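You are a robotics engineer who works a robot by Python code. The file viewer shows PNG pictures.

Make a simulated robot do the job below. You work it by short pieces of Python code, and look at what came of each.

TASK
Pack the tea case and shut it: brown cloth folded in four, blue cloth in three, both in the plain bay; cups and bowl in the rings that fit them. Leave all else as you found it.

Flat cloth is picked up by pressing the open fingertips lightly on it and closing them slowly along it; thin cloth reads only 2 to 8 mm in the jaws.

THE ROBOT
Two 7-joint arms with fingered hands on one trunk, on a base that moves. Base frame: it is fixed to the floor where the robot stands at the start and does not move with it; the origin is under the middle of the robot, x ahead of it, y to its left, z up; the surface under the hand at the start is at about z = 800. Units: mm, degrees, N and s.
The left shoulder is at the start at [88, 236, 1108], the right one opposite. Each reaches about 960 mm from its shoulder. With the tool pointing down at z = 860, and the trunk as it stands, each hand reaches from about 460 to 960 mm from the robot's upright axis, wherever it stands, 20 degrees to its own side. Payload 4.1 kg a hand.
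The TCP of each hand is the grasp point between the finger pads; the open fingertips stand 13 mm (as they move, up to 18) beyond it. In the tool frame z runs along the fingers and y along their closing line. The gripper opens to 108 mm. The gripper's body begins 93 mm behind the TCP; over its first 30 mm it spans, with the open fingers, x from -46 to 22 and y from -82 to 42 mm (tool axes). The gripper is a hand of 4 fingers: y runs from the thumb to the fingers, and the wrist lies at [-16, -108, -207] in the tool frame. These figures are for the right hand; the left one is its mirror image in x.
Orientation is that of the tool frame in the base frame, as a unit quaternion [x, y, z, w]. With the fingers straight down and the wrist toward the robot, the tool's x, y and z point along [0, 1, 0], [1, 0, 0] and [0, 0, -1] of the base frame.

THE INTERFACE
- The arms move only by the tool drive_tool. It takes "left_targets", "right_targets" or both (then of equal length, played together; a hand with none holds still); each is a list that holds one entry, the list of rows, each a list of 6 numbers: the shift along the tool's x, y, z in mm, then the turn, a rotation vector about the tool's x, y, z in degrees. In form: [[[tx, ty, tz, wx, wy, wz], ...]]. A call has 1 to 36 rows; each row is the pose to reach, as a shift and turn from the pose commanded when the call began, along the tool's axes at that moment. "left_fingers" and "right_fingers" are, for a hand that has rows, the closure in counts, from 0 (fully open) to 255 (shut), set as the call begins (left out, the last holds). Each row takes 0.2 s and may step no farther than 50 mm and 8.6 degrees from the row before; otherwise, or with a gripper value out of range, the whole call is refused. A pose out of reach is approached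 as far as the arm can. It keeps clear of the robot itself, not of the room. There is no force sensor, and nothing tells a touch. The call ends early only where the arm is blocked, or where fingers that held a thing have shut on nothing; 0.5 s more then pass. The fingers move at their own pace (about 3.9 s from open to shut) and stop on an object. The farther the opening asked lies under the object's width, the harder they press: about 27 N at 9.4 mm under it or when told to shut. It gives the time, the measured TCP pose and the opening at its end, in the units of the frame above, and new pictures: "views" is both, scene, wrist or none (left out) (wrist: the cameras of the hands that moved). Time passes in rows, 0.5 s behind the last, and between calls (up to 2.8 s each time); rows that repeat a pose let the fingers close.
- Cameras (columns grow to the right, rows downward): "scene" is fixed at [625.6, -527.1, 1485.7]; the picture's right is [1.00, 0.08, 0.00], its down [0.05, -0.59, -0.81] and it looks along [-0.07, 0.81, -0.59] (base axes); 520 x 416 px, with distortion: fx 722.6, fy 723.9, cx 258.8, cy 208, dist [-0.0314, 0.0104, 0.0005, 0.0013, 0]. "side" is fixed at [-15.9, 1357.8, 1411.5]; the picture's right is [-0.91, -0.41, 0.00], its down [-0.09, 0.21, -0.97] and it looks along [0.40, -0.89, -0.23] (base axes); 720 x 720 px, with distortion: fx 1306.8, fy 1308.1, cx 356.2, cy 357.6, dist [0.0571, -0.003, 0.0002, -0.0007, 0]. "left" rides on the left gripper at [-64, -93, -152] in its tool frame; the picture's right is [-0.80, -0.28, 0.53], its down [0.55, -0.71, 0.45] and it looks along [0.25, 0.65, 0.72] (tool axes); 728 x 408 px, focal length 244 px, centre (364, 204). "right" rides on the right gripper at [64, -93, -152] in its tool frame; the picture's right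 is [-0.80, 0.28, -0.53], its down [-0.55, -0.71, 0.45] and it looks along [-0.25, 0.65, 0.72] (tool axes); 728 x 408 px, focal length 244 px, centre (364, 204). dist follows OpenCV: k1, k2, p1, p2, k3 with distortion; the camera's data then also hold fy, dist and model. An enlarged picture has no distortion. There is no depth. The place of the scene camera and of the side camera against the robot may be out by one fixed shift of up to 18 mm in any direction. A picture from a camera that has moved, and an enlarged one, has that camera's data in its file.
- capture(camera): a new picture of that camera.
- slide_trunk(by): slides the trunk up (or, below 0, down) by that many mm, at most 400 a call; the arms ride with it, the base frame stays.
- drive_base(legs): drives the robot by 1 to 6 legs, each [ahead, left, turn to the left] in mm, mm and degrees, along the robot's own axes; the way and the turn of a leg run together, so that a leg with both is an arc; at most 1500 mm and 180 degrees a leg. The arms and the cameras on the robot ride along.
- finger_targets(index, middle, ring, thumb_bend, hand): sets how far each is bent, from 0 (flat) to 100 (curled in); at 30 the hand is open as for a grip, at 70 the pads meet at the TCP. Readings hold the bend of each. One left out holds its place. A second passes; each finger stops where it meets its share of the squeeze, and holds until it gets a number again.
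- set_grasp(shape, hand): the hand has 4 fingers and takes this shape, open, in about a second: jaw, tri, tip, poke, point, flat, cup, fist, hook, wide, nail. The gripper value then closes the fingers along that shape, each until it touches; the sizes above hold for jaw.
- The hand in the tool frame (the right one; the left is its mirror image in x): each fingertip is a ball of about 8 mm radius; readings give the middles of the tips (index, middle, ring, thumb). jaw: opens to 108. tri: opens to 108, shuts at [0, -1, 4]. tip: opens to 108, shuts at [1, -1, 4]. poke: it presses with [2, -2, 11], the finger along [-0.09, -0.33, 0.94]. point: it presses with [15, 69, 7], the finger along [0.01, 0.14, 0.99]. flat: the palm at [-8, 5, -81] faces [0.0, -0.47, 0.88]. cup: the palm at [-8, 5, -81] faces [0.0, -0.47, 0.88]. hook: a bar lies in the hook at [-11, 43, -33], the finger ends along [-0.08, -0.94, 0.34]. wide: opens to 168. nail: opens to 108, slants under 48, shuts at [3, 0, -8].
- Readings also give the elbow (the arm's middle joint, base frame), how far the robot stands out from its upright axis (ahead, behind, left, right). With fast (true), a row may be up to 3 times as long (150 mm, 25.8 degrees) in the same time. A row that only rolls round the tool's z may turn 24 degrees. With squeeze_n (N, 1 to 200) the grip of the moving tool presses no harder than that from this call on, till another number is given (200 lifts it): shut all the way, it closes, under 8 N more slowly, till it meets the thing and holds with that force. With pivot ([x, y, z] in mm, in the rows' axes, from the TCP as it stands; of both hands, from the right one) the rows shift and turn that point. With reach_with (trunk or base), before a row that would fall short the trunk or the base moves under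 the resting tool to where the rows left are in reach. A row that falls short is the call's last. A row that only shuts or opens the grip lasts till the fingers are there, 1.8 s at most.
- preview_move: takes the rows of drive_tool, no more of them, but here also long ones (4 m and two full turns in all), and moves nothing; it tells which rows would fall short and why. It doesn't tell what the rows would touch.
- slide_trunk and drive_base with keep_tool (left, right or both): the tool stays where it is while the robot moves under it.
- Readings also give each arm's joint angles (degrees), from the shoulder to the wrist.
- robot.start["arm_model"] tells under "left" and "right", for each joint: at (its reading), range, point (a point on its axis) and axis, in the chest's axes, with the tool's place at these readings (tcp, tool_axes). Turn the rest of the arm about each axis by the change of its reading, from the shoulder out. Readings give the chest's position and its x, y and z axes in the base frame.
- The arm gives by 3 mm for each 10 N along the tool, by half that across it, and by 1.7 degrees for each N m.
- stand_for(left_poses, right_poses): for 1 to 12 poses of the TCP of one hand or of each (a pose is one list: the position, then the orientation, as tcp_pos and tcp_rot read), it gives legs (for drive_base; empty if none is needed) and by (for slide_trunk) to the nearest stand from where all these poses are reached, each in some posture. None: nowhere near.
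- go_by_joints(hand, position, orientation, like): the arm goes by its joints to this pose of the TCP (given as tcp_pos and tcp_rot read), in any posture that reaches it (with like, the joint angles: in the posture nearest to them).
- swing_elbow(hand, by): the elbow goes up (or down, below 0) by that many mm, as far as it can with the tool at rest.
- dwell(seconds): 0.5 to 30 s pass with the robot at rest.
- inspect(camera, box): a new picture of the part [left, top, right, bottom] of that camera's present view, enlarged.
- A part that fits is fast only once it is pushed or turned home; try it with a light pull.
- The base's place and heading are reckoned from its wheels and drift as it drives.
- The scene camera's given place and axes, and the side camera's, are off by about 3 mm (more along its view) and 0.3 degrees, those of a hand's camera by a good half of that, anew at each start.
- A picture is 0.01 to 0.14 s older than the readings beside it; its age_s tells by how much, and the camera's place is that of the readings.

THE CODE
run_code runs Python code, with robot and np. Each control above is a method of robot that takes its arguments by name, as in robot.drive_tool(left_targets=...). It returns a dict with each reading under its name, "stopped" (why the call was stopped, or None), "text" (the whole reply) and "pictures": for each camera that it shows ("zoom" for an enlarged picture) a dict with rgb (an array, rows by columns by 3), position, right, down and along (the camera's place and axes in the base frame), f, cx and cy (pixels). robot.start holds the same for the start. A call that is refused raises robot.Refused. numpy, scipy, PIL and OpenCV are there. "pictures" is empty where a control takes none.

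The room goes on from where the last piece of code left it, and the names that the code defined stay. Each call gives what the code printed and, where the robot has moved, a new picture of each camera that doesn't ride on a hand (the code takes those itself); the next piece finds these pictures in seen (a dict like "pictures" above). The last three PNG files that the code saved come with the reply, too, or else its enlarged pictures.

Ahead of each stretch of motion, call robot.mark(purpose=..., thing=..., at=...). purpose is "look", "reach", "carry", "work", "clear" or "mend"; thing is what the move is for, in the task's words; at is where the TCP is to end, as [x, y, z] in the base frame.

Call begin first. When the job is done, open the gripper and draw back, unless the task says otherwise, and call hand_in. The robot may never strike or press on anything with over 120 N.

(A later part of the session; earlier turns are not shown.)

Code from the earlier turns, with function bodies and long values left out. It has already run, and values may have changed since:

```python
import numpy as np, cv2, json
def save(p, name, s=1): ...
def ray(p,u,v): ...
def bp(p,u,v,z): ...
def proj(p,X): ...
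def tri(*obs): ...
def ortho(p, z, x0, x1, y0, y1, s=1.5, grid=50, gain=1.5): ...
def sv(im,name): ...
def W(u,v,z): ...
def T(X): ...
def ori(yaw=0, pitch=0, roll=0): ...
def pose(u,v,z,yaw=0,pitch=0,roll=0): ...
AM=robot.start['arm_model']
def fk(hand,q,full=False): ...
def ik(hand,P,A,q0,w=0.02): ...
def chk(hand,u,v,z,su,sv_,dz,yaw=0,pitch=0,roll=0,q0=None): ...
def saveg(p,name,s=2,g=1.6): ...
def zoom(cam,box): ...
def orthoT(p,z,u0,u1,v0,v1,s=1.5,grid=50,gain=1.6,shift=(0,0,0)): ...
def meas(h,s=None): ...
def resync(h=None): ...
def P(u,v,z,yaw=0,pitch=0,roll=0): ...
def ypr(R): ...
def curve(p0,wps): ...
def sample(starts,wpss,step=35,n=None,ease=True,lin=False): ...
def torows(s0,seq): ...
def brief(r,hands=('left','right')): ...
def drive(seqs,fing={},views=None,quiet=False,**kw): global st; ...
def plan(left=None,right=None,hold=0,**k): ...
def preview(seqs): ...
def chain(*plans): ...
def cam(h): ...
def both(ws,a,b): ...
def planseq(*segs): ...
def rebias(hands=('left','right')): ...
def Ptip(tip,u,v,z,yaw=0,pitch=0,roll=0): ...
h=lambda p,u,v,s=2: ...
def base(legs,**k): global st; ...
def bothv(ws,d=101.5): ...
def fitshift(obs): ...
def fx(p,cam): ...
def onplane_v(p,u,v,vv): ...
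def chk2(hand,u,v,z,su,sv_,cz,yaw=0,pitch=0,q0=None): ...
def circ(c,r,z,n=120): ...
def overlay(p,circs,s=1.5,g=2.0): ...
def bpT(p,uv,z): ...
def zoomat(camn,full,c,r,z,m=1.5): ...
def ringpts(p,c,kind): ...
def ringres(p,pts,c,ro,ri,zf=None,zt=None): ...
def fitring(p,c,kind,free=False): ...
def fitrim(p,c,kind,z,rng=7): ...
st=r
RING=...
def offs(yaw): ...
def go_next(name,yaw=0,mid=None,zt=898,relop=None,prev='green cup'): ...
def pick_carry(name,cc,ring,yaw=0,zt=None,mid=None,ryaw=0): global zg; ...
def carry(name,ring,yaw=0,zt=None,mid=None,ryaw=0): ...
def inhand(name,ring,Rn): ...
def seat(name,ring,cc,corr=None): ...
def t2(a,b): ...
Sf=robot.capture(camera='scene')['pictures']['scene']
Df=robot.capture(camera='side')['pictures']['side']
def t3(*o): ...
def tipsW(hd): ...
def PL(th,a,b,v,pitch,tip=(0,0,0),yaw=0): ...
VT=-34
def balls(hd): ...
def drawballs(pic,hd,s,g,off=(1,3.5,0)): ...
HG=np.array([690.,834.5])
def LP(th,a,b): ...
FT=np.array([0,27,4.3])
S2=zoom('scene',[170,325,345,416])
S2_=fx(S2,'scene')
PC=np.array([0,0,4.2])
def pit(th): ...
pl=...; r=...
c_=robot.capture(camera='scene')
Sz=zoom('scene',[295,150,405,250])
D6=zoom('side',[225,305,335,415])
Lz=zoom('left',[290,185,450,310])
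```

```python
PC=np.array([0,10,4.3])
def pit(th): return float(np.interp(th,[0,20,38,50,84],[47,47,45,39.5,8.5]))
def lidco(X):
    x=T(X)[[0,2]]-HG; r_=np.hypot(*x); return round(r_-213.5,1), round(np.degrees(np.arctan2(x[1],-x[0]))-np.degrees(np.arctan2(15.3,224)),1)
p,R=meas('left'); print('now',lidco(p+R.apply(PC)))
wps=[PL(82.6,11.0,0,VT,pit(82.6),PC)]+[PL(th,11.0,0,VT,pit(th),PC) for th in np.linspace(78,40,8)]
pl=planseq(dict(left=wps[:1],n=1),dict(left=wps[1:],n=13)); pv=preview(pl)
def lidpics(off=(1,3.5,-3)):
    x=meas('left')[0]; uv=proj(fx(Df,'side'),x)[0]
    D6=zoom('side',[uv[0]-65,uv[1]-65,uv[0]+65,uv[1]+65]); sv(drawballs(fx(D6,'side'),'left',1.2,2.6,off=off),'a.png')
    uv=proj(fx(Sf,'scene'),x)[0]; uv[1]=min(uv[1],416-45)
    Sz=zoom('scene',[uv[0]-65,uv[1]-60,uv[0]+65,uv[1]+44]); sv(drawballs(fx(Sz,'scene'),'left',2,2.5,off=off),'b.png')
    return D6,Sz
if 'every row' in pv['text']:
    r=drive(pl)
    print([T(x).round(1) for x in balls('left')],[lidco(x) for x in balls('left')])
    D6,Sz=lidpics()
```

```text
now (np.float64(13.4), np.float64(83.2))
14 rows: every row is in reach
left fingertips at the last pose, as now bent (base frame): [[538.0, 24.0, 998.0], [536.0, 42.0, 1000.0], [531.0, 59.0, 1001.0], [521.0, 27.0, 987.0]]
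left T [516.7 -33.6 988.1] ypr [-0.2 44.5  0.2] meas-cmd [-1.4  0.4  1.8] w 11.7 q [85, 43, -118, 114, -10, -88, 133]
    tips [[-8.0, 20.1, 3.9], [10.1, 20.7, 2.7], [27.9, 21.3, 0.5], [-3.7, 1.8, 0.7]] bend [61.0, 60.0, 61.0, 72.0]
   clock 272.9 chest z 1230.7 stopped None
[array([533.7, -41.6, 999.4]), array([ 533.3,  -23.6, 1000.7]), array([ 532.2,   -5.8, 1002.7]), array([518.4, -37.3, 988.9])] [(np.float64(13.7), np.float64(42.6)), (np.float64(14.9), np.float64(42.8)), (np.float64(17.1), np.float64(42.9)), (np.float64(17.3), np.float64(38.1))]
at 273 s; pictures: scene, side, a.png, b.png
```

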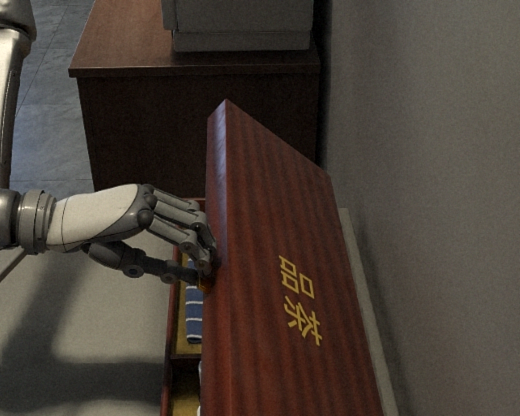

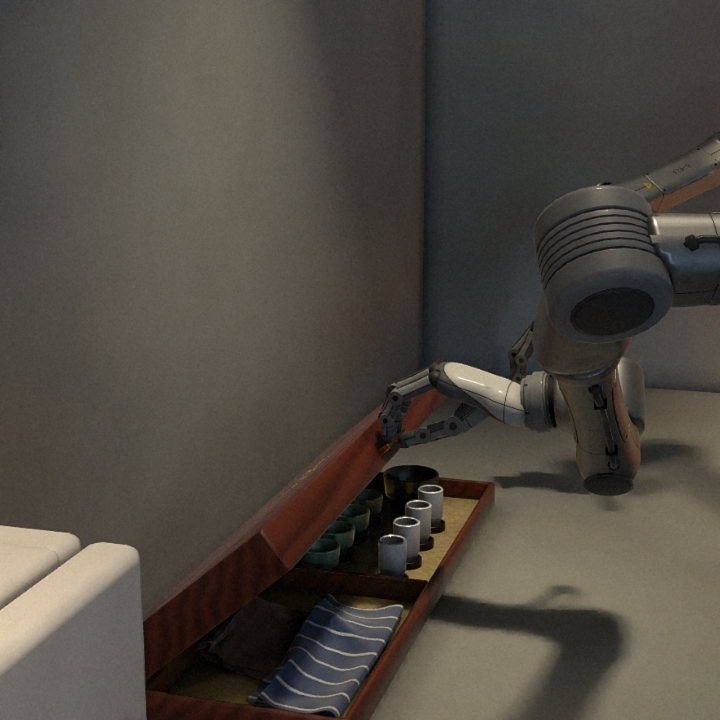

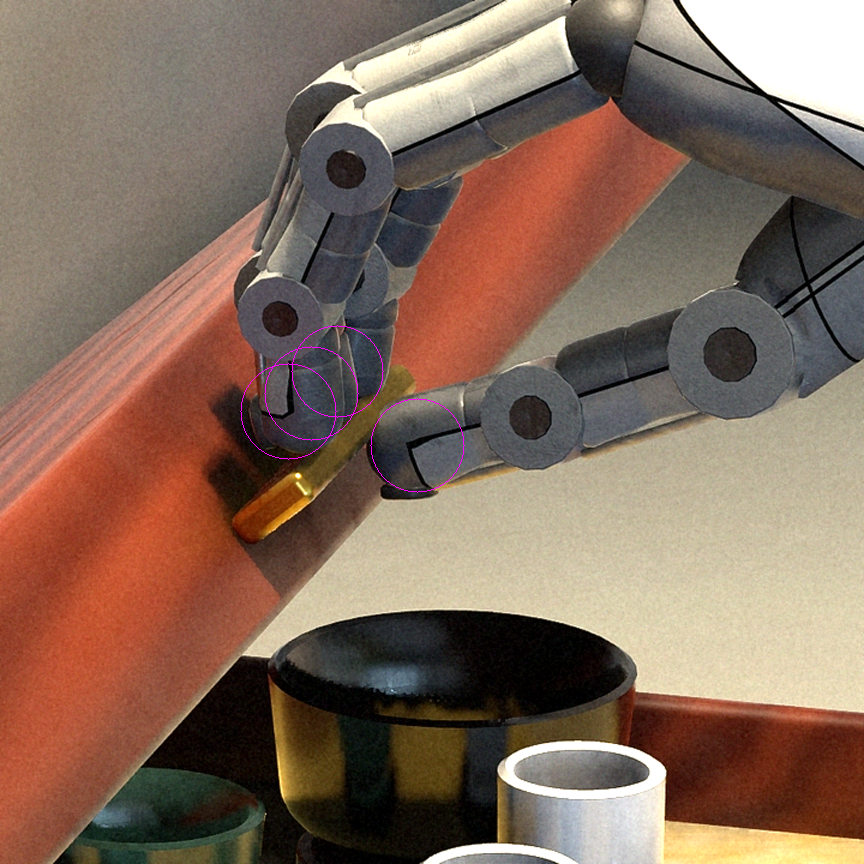

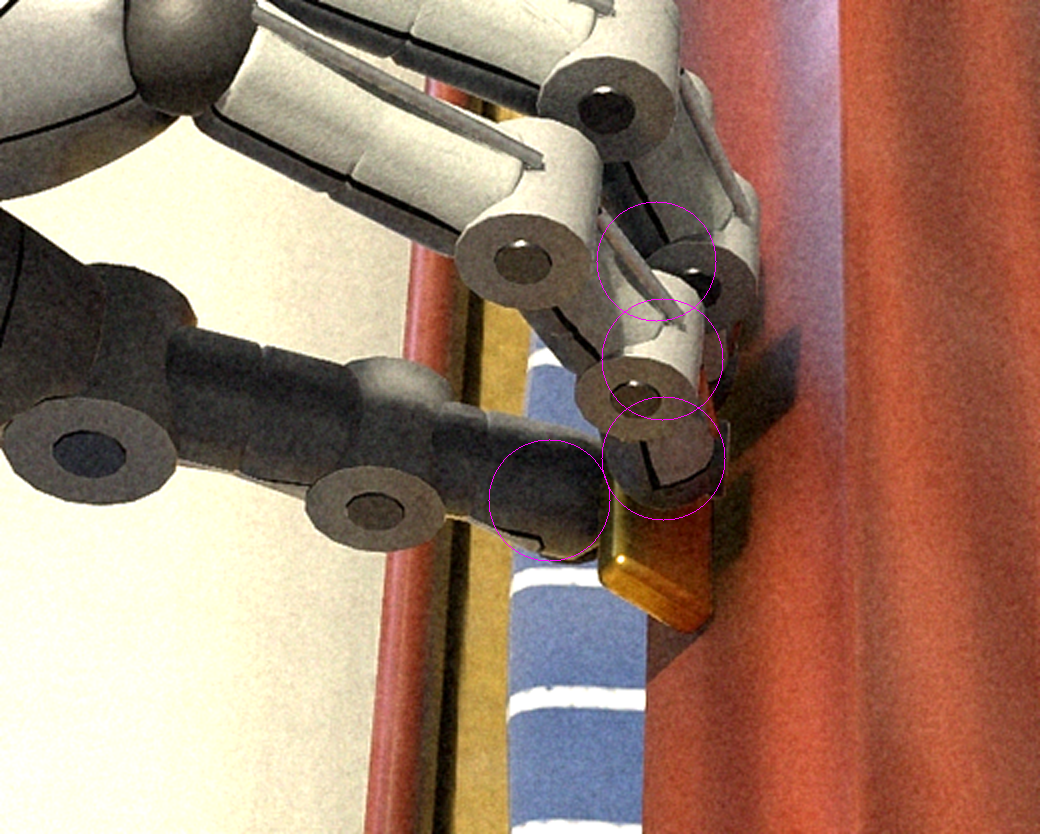

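```python
D6_=fx(D6,'side'); Sz_=fx(Sz,'scene')
print('right tip',t3(h(Sz_,613,570,2),h(D6_,404,372,1.2)))
for nm,px in dict(tip=(302,484),root=(243,531),tiplow=(313,494),rootlow=(255,542)).items():
    X=onplane_v(*h(D6_,*px,1.2),12.5); print('side',nm,X,lidco(W(*(X+[-1,0,3]))))
for nm,px in dict(tip=(610,572),root=(700,622)).items():
    X=onplane_v(*h(Sz_,*px,2),-54.8); print('scene',nm,X,lidco(W(*(X+[-1,0,3]))))
X=onplane_v(*h(D6_,412,443,1.2),-33.8); print('thumb side',X,lidco(W(*(X+[-1,0,3]))))
X=onplane_v(*h(Sz_,552,495,2),-33.8); print('thumb scene',X,lidco(W(*(X+[-1,0,3]))))
q=np.array(st['left_joint angles'],float); cz=st['chest position'][2]
_,_,pts=fk('left',q,True); PT=[p_+np.array([-170,-112,cz]) for p_ in pts]
print([p_.round() for p_ in PT], T(st['left_elbow']).round())
print(AM['left']['point'],AM['left']['axis'])
D7=zoom('side',[440,260,700,520]); im=overlay(fx(D7,'side'),[np.array([W(*p_) for p_ in PT for _ in (0,1)])],1.3,2.2)
for p_ in PT[3:]:
    uv=proj(fx(D7,'side'),W(*p_))[0]*1.3; cv2.circle(im,(int(uv[0]),int(uv[1])),6,(255,0,255),2)
sv(im,'a.png')
Rf=robot.capture(camera='right')['pictures']['right']; saveg(Rf,'b.png',2,1.8)
for vv in (-20,30,80): print(vv,onplane_v(fx(Df,'side'),608,495,vv))
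```

```text
right tip (array([528. , -55. , 992.4]), [0.6, 0.6])
side tip [526.6  12.5 992. ] (np.float64(16.3), np.float64(40.4))
side root [536.7  12.5 983. ] (np.float64(2.7), np.float64(40.6))
side tiplow [524.8  12.5 990.5] (np.float64(16.5), np.float64(39.8))
side rootlow [534.6  12.5 981.3] (np.float64(3.1), np.float64(39.9))
scene tip [528.2 -54.8 992.2] (np.float64(15.3), np.float64(40.7))
scene root [539.2 -54.8 983.2] (np.float64(1.1), np.float64(41.1))
thumb side [520.2 -33.8 986.3] (np.float64(17.0), np.float64(38.3))
thumb scene [519.9 -33.8 986.8] (np.float64(17.6), np.float64(38.3))
[array([-104.,   53., 1231.]), array([ -82.,  121., 1250.]), array([  21.,  171., 1256.]), array([ 272.,  269., 1248.]), array([ 296.,  197., 1169.]), array([ 291.,  -12., 1064.]), array([ 346.,  -12., 1056.])] [ 274.  266. 1246.]
[[66.0, 165.4, 0.6], [84.0, 236.1, 9.9], [140.4, 335.9, 1.7], [296.5, 555.9, -2.5], [359.8, 481.8, 48.9], [480.6, 328.0, 176.9], [514.0, 328.1, 133.2]] [[0.0011, -0.9553, -0.2958], [0.5518, -0.2461, 0.7969], [-0.4903, -0.8686, 0.0712], [0.3794, -0.2863, -0.8798], [-0.3429, 0.8397, -0.4211], [-0.6727, -0.5324, -0.5139], [-0.6061, -0.002, 0.7954]]
-20 [291.2 -20.  949. ]
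30 [286.3  30.  966. ]
80 [281.3  80.  983.1]
at 273 s; pictures: a.png, b.png
```

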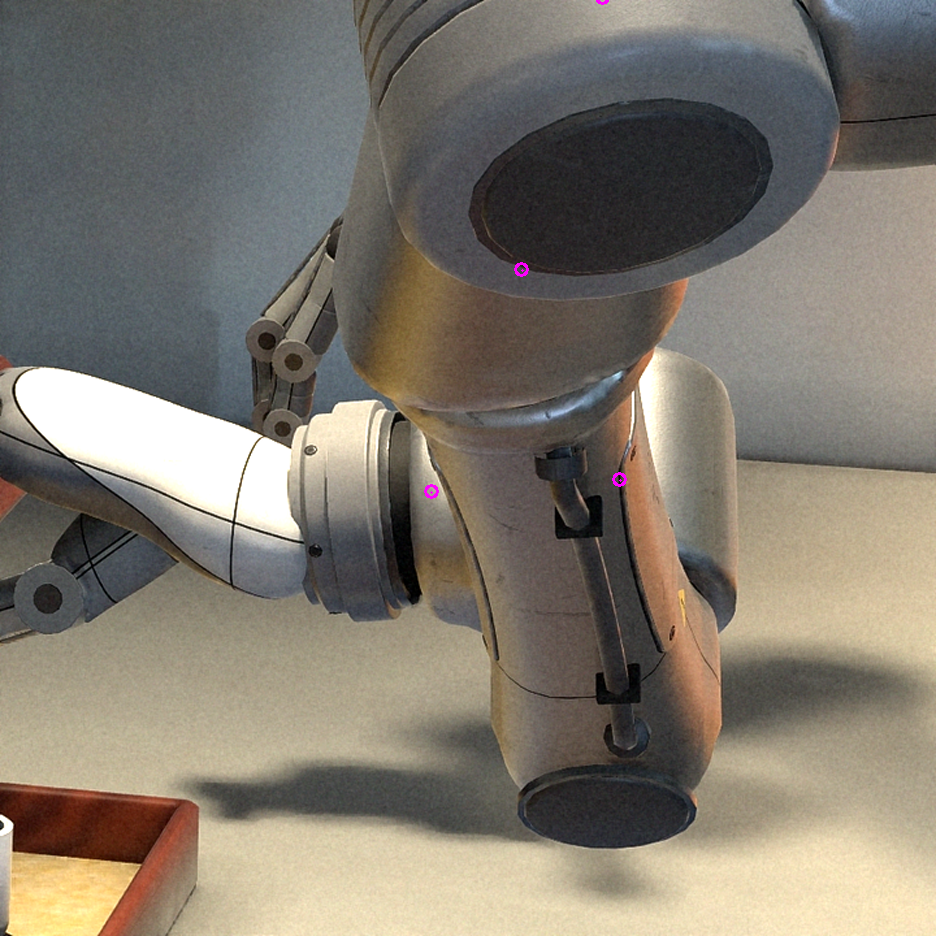

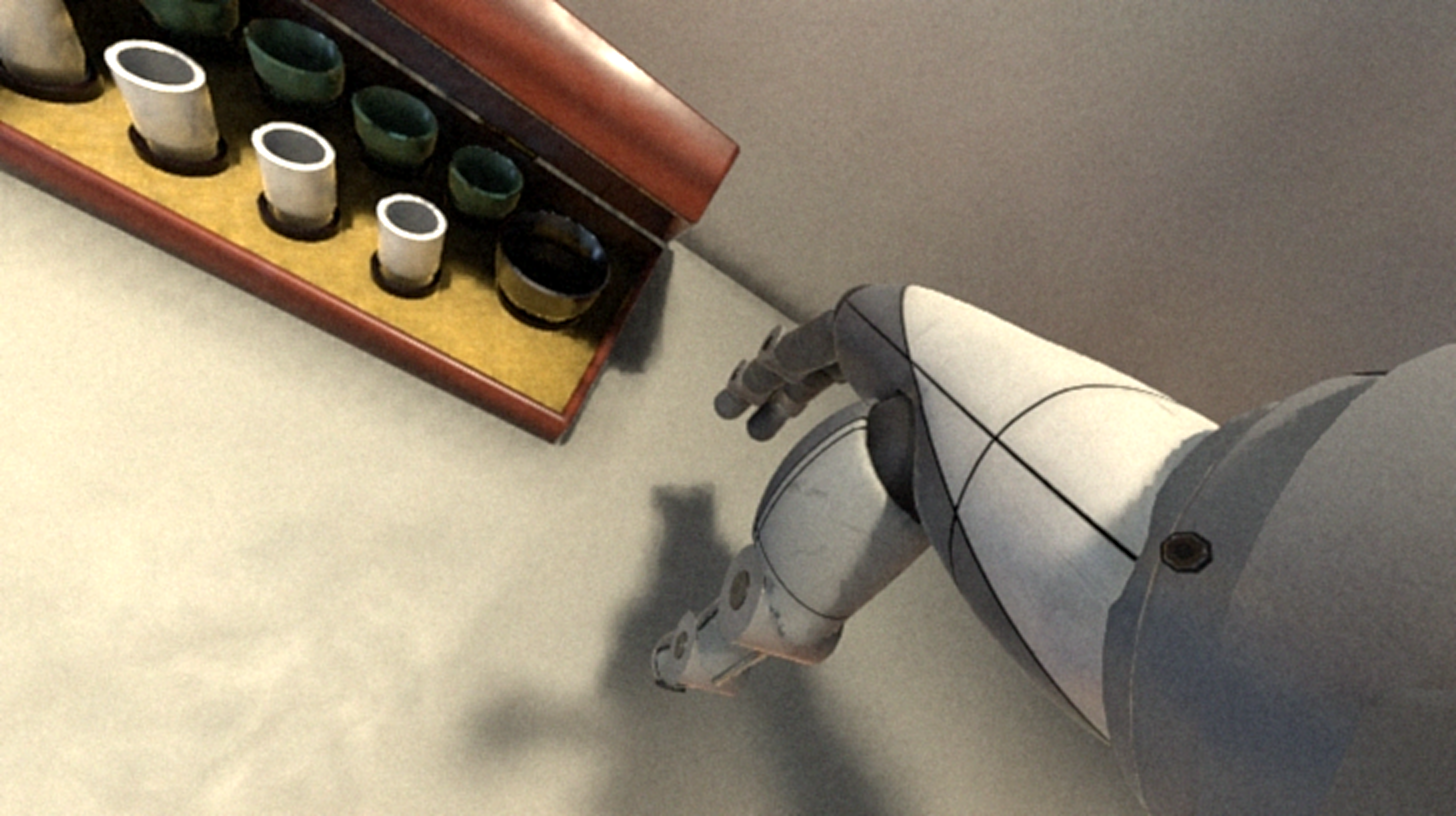

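```python
r=robot.finger_targets(index=13,middle=13,ring=13,hand='left'); st=r; brief(r,['left'])
print([T(x).round(1) for x in balls('left')],[lidco(x) for x in balls('left')])
D6,Sz=lidpics()
```

```text
left T [517.1 -33.5 987.2] ypr [-0.1 44.4  0.1] meas-cmd [-1.   0.5  0.9] w 27.8 q [85, 43, -118, 114, -10, -88, 133]
    tips [[-6.1, 44.3, 4.9], [11.1, 34.8, 6.7], [29.1, 45.3, 2.0], [-2.5, 0.9, 1.9]] bend [43.0, 49.0, 43.0, 76.0]
   clock 274.2 chest z 1230.7 stopped None
[array([ 552.2,  -39.6, 1014.7]), array([ 546.6,  -22.4, 1006.8]), array([ 550.9,   -4.4, 1017.5]), array([519. , -36. , 986.5])] [(np.float64(13.4), np.float64(48.7)), (np.float64(10.6), np.float64(46.3)), (np.float64(16.4), np.float64(48.8)), (np.float64(15.2), np.float64(37.7))]
at 274 s; pictures: scene, side, a.png, b.png
```

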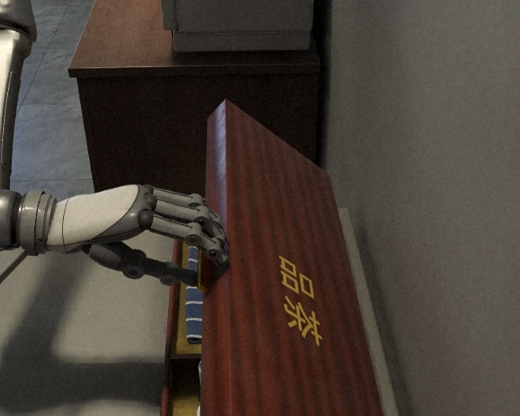

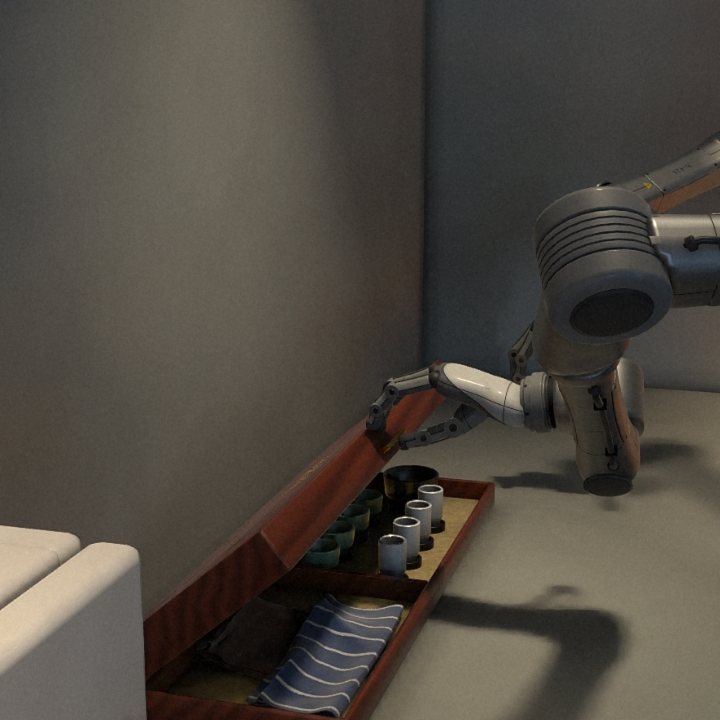

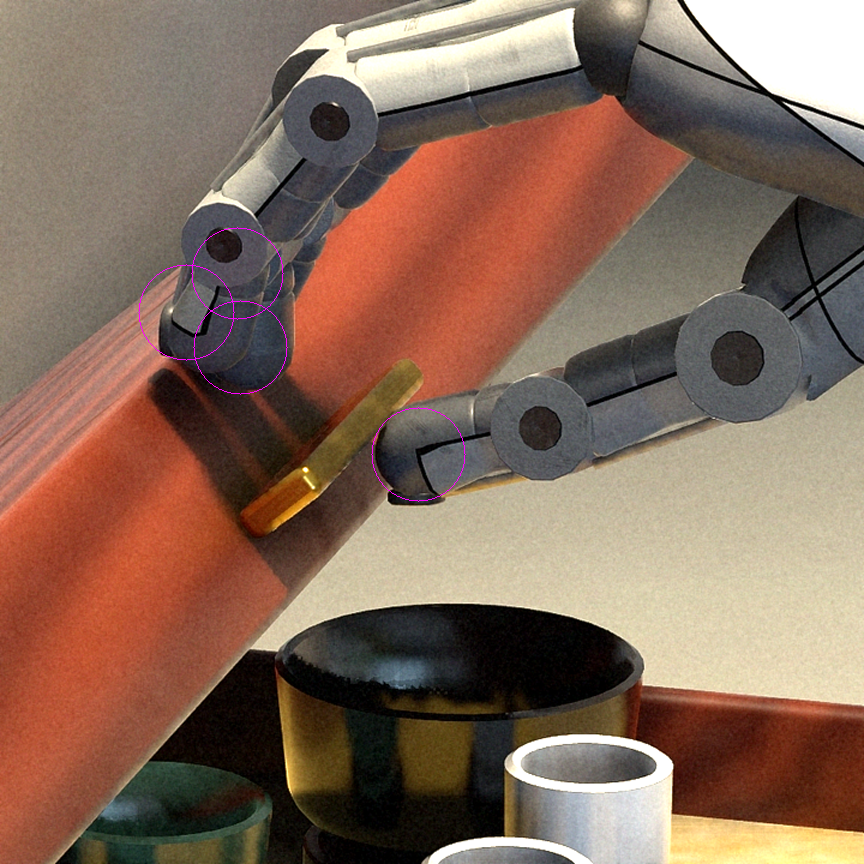

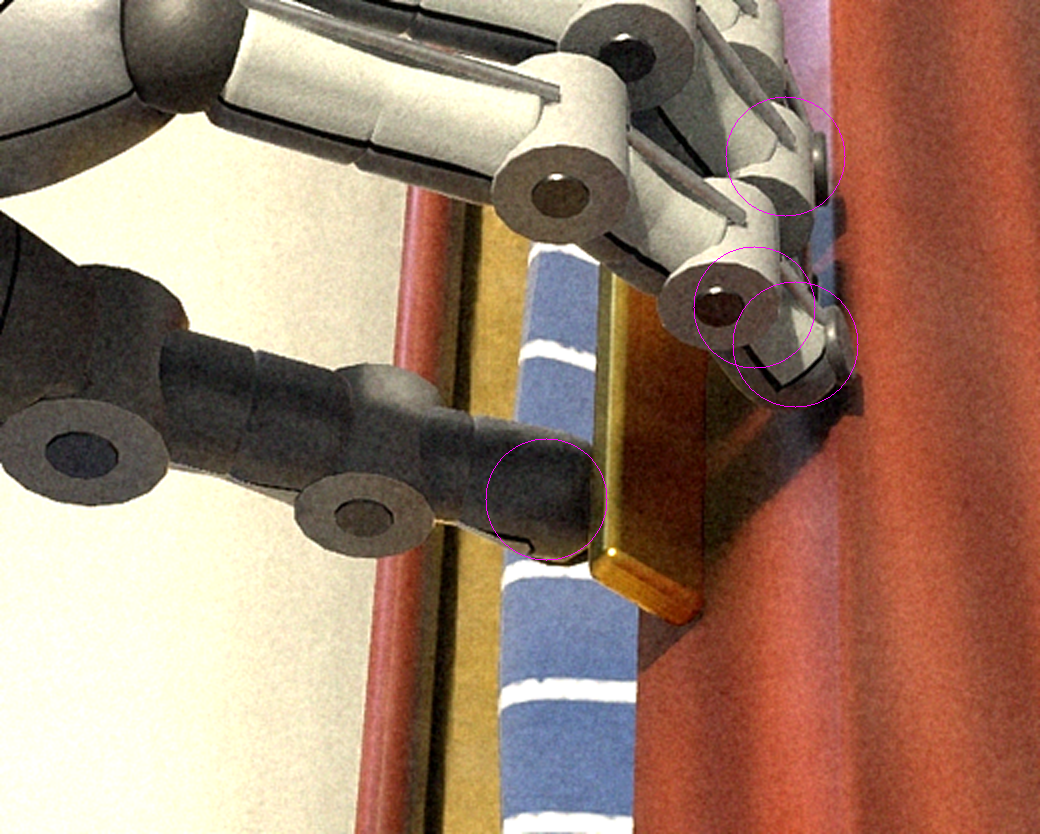

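```python
D6b=zoom('side',[325,365,455,495]); saveg(D6b,'a.png',1.2,2.6)
Szb=zoom('scene',[130,195,280,315]); saveg(Szb,'b.png',2,2.5)
S2=zoom('scene',[130,330,240,416]); saveg(S2,'c.png',1.5,2.5)
```

```text
at 274 s; pictures: a.png, b.png, c.png
```

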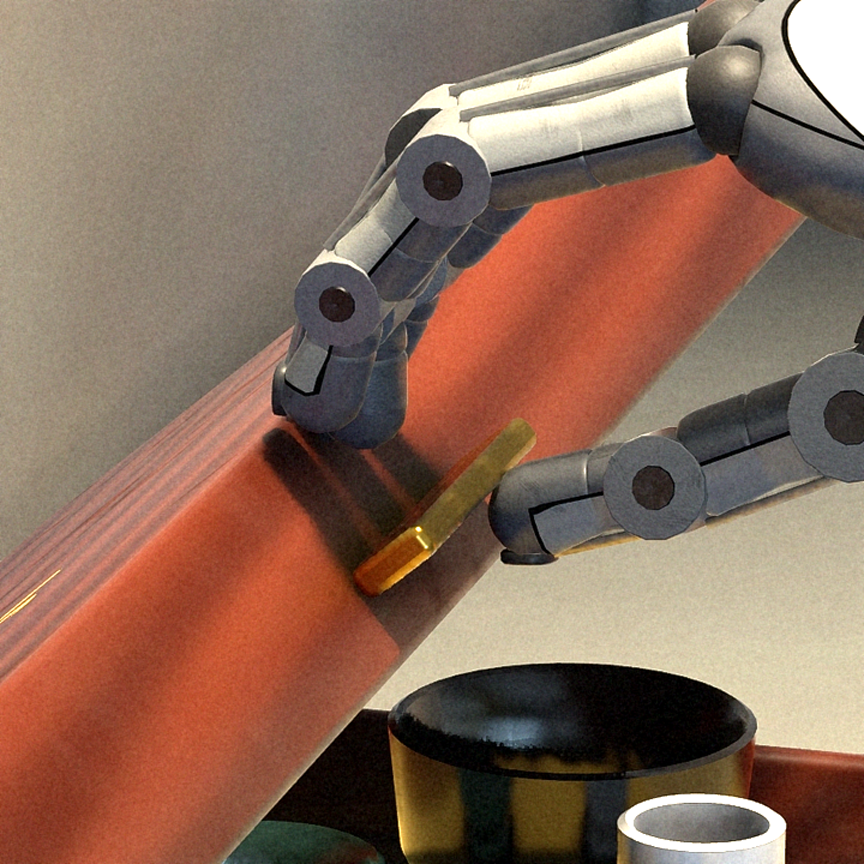

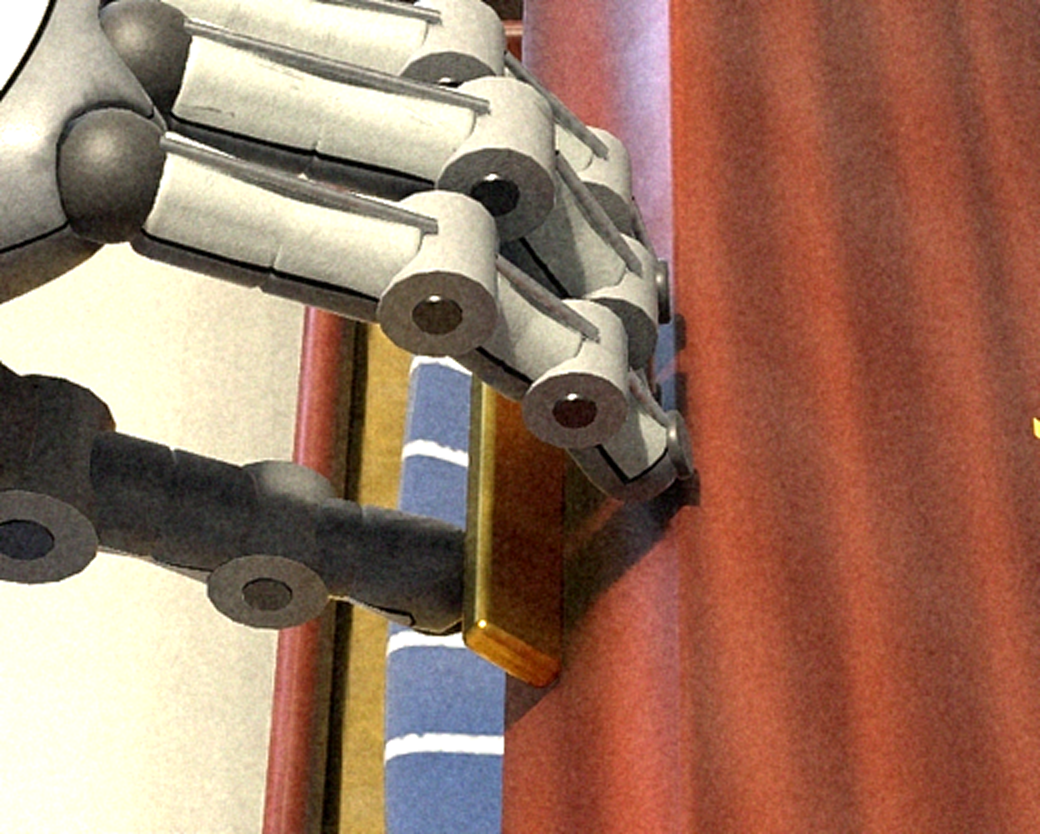

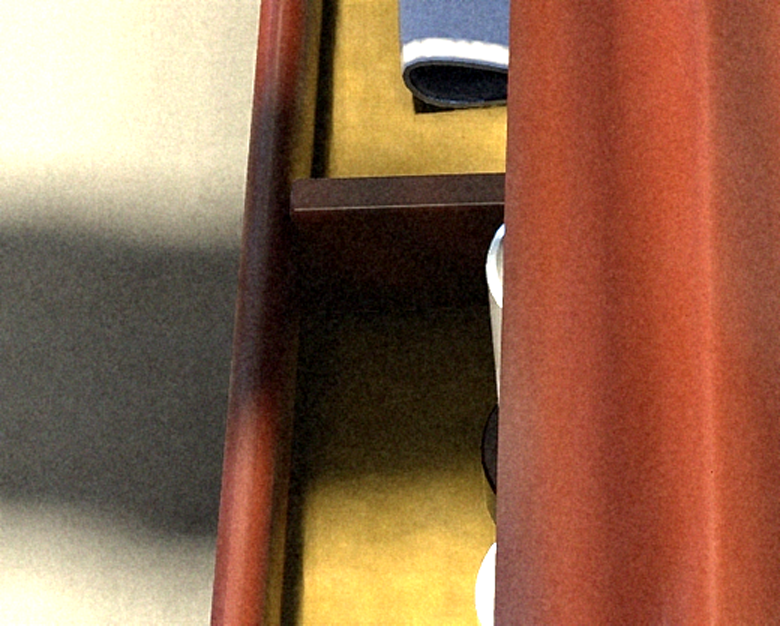

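```python
rebias(['left'])
TT=np.array(st['left_fingertips'][3]); xt=T(balls('left')[3]); TT0=np.array([0,TT[1],TT[2]])
r=drive(plan(left=[Ptip(TT0,xt[0],VT,xt[2],0,51)],n=2))
print([lidco(x) for x in balls('left')])
if min(r['left_bend'][:3])>38:
    r=robot.finger_targets(index=13,middle=13,ring=13,hand='left'); st=r; brief(r,['left'])
print([T(x).round(1) for x in balls('left')],[lidco(x) for x in balls('left')])
D6,Sz=lidpics()
```

```text
left T [518.3 -34.9 985.9] ypr [ 0.2 50.9 -0.3] meas-cmd [ 1.3 -0.9 -1.1] w 36.4 q [83, 41, -120, 111, -16, -93, 135]
    tips [[-6.8, 51.6, 4.0], [9.5, 45.7, 7.1], [29.6, 51.0, 2.2], [-2.5, 0.9, 1.9]] bend [37.0, 41.0, 37.0, 82.0]
   clock 275.0 chest z 1230.7 stopped None
[(np.float64(19.3), np.float64(50.3)), (np.float64(14.8), np.float64(49.1)), (np.float64(20.8), np.float64(50.1)), (np.float64(13.6), np.float64(37.7))]
[array([ 554. ,  -41.6, 1023.4]), array([ 552.6,  -25.3, 1016.9]), array([ 552.2,   -5.2, 1024. ]), array([520.3, -37.4, 985.4])] [(np.float64(19.3), np.float64(50.3)), (np.float64(14.8), np.float64(49.1)), (np.float64(20.8), np.float64(50.1)), (np.float64(13.6), np.float64(37.7))]
at 275 s; pictures: scene, side, a.png, b.png
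```

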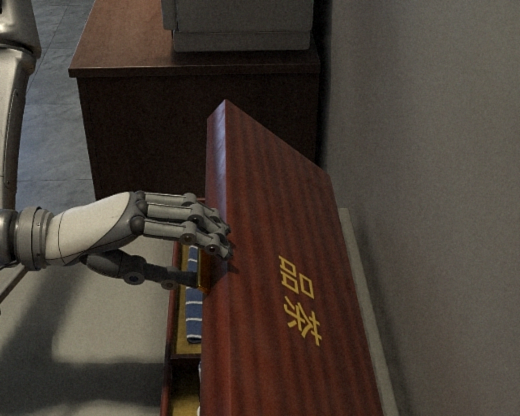

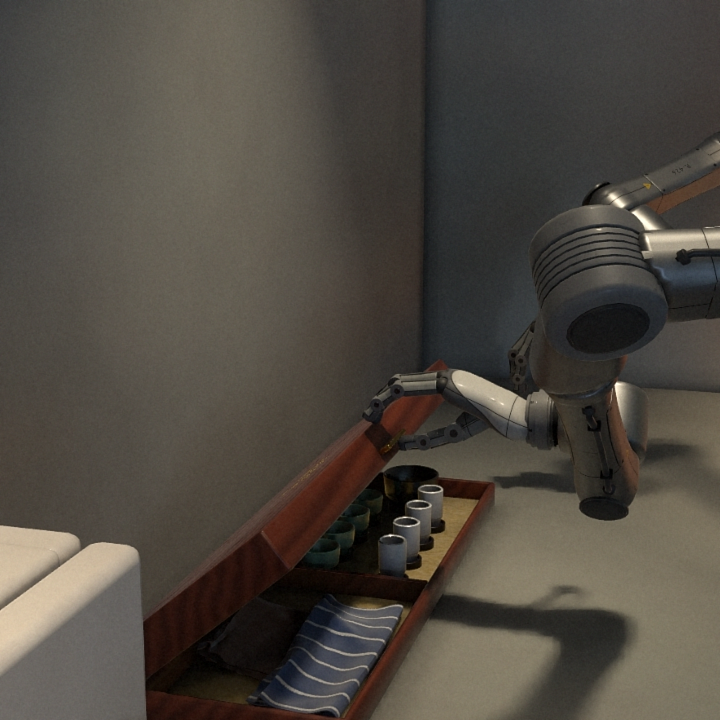

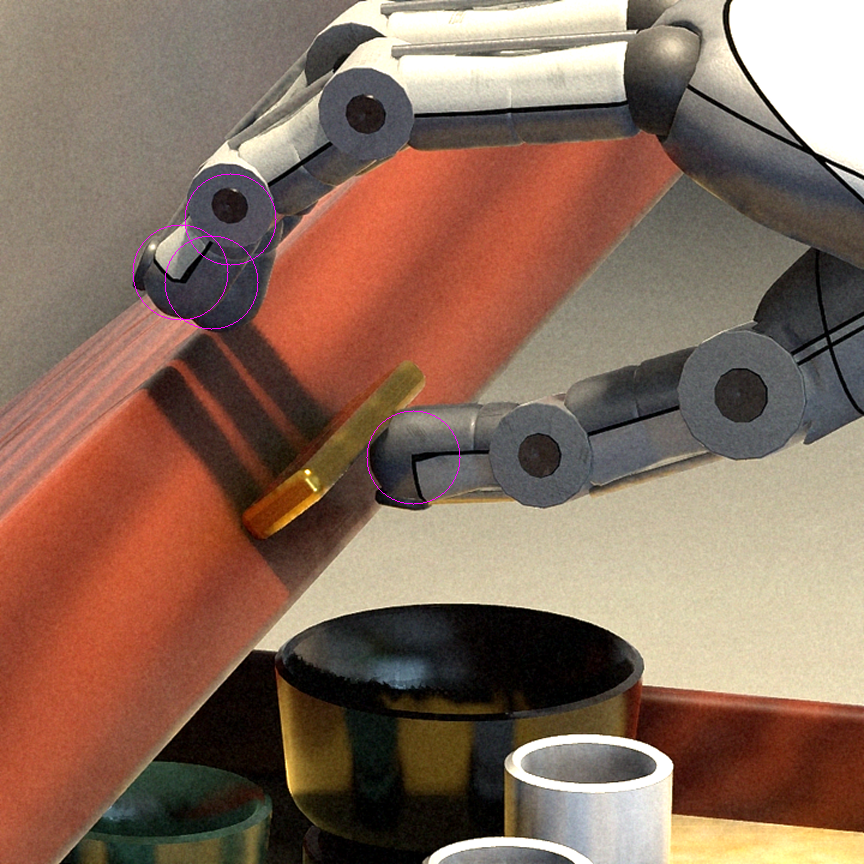

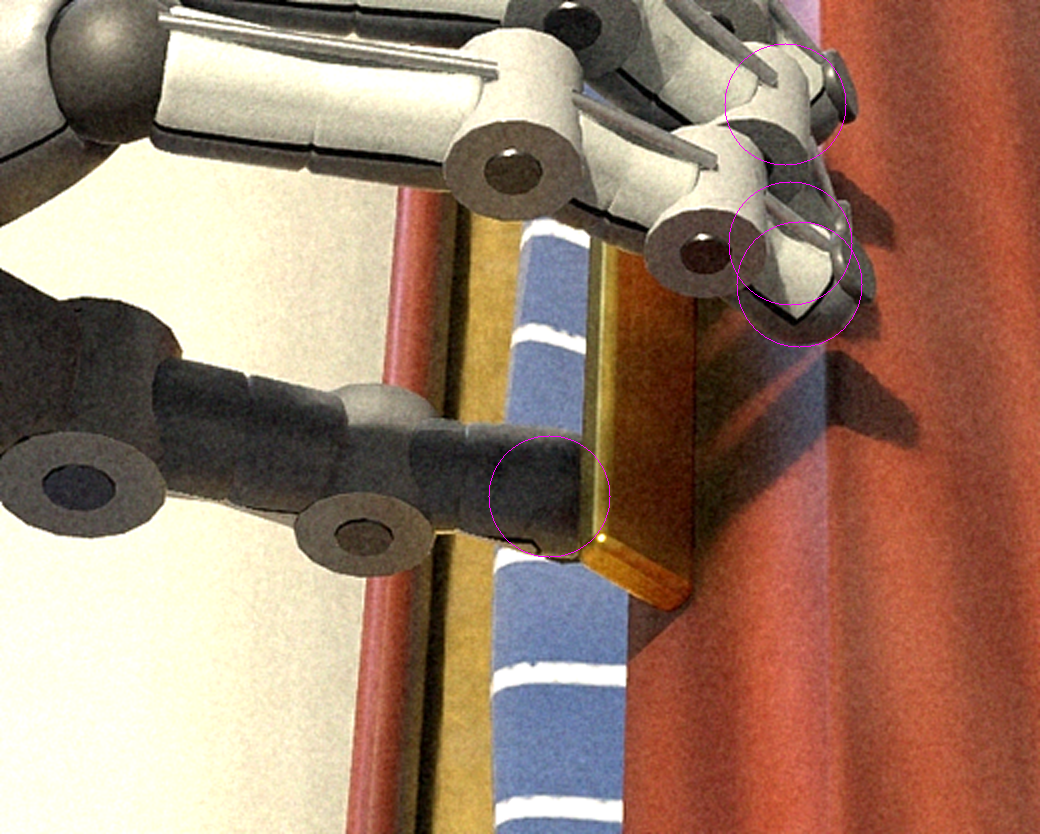

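```python
r=robot.finger_targets(index=13,middle=13,ring=13,thumb_bend=80,hand='left'); st=r; brief(r,['left'])
print([T(x).round(1) for x in balls('left')],[lidco(x) for x in balls('left')])
D6,Sz=lidpics()
```

```text
left T [518.4 -34.2 985.9] ypr [ 0.1 51.1 -0.3] meas-cmd [ 1.4 -0.2 -1.1] w 61.1 q [83, 40, -120, 111, -16, -93, 135]
    tips [[-10.2, 75.8, -4.7], [9.9, 73.5, 1.9], [31.0, 80.5, -6.5], [-2.5, 0.9, 1.9]] bend [22.0, 24.0, 19.0, 81.0]
   clock 276.3 chest z 1230.7 stopped None
[array([ 562.3,  -44.3, 1047.9]), array([ 566.1,  -24.2, 1041.9]), array([ 563.9,   -3.1, 1052.5]), array([520.4, -36.7, 985.4])] [(np.float64(35.1), np.float64(55.2)), (np.float64(28.1), np.float64(55.2)), (np.float64(38.4), np.float64(56.1)), (np.float64(13.5), np.float64(37.8))]
at 276 s; pictures: scene, side, a.png, b.png
```

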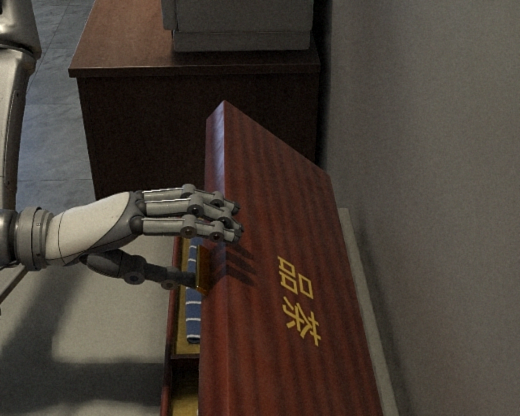

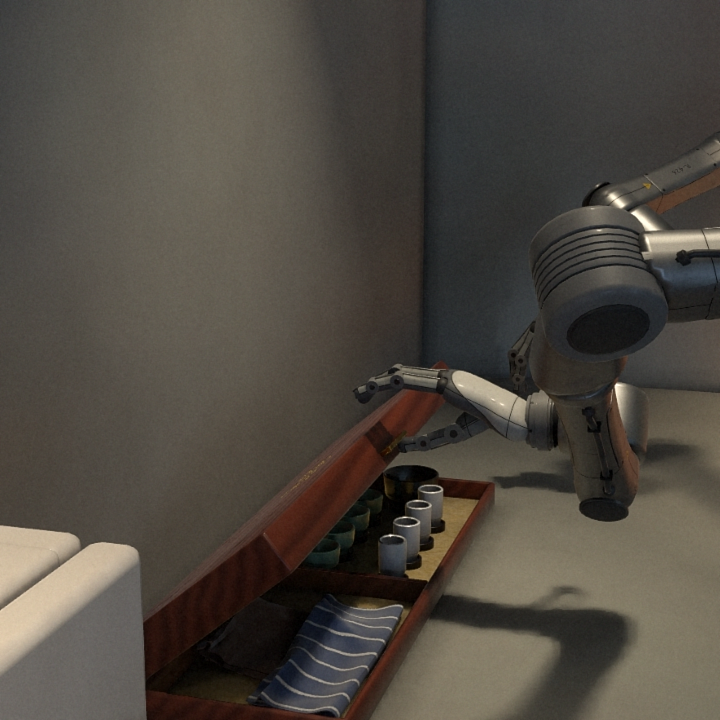

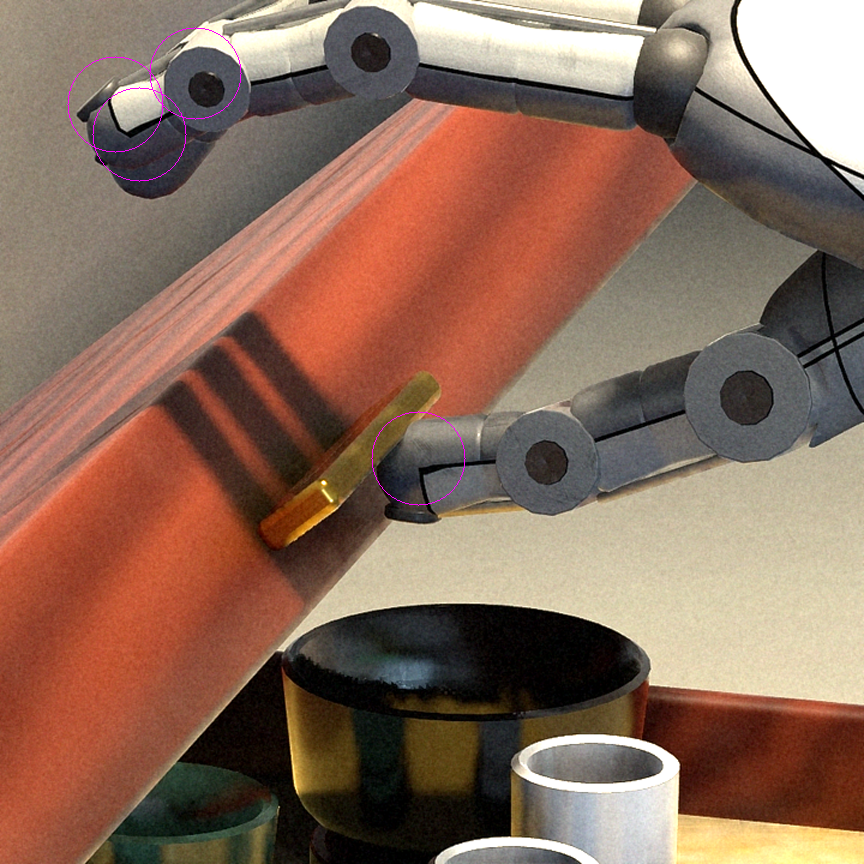

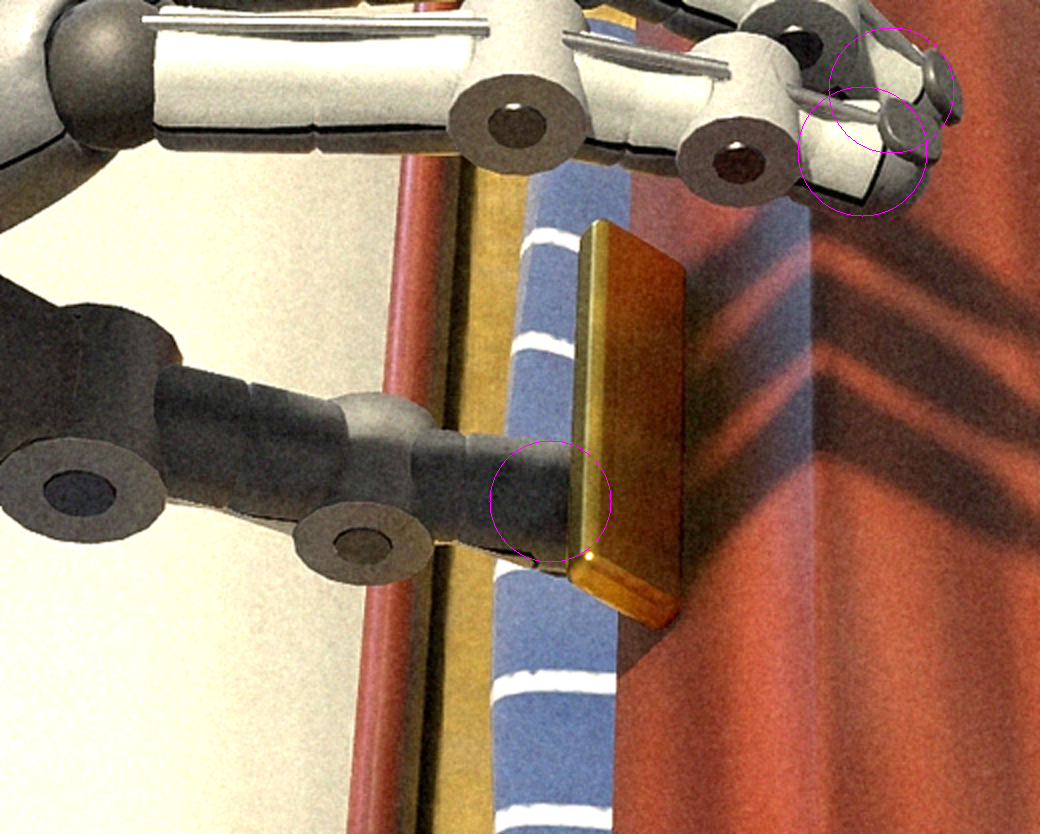

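```python
rebias(['left'])
TT0=np.array([0,0.5,1.9])
def thumbpose(phi,a,pitch):
    rr=213.5+a; t=np.radians(phi); return Ptip(TT0,HG[0]-rr*np.cos(t),VT,HG[1]+rr*np.sin(t),0,pitch)
x=T(balls('left')[3])[[0,2]]-HG; phi0=np.degrees(np.arctan2(x[1],-x[0])); print(phi0)
pf=lambda ph: float(np.interp(ph,[0,6,phi0],[37,37.5,51]))
wps=[thumbpose(ph,12.4,pf(ph)) for ph in np.linspace(phi0,5,8)[1:]]
tail=[thumbpose(ph,12.7,pf(ph)) for ph in (3.4,2.0,0.8,-0.3)]
w=np.array([.4,.8,1,1,1,1,1,1,.85,.65,.45]); phs=phi0+(5-phi0)*np.cumsum(w)/w.sum()
pl={'left':[thumbpose(ph,12.4,pf(ph)) for ph in phs]+tail}
pv=preview(pl)
if 'every row' in pv['text']:
    r=drive(pl,views='wrist')
    print([T(x).round(1) for x in balls('left')],[lidco(x) for x in balls('left')])
    D6,Sz=lidpics(); saveg(r['pictures']['left'],'c.png',2,1.8)
```

```text
41.66895727669308
15 rows: every row is in reach
left fingertips at the last pose, as now bent (base frame): [[522.0, 20.0, 883.0], [521.0, 40.0, 877.0], [519.0, 61.0, 888.0], [466.0, 20.0, 833.0]]
left T [462.3 -33.7 834.6] ypr [-0.2 36.9  0.4] meas-cmd [0.1 0.3 0.1] w 72.8 q [72, 35, -123, 106, -14, -89, 138]
    tips [[-10.9, 87.6, -11.4], [9.9, 93.2, -4.9], [30.9, 87.8, -10.7], [-2.6, 1.5, -0.3]] bend [12.0, 13.0, 13.0, 80.0]
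   clock 279.8 chest z 1231.6 stopped None
[array([525.5, -44.9, 896.3]), array([533.9, -24.1, 894.6]), array([526.1,  -3.1, 896.1]), array([463.4, -36.3, 835.7])] [(np.float64(-37.8), np.float64(16.7)), (np.float64(-46.2), np.float64(17.1)), (np.float64(-38.4), np.float64(16.7)), (np.float64(13.1), np.float64(-3.6))]
at 280 s; pictures: scene, side, a.png, b.png, c.png
```

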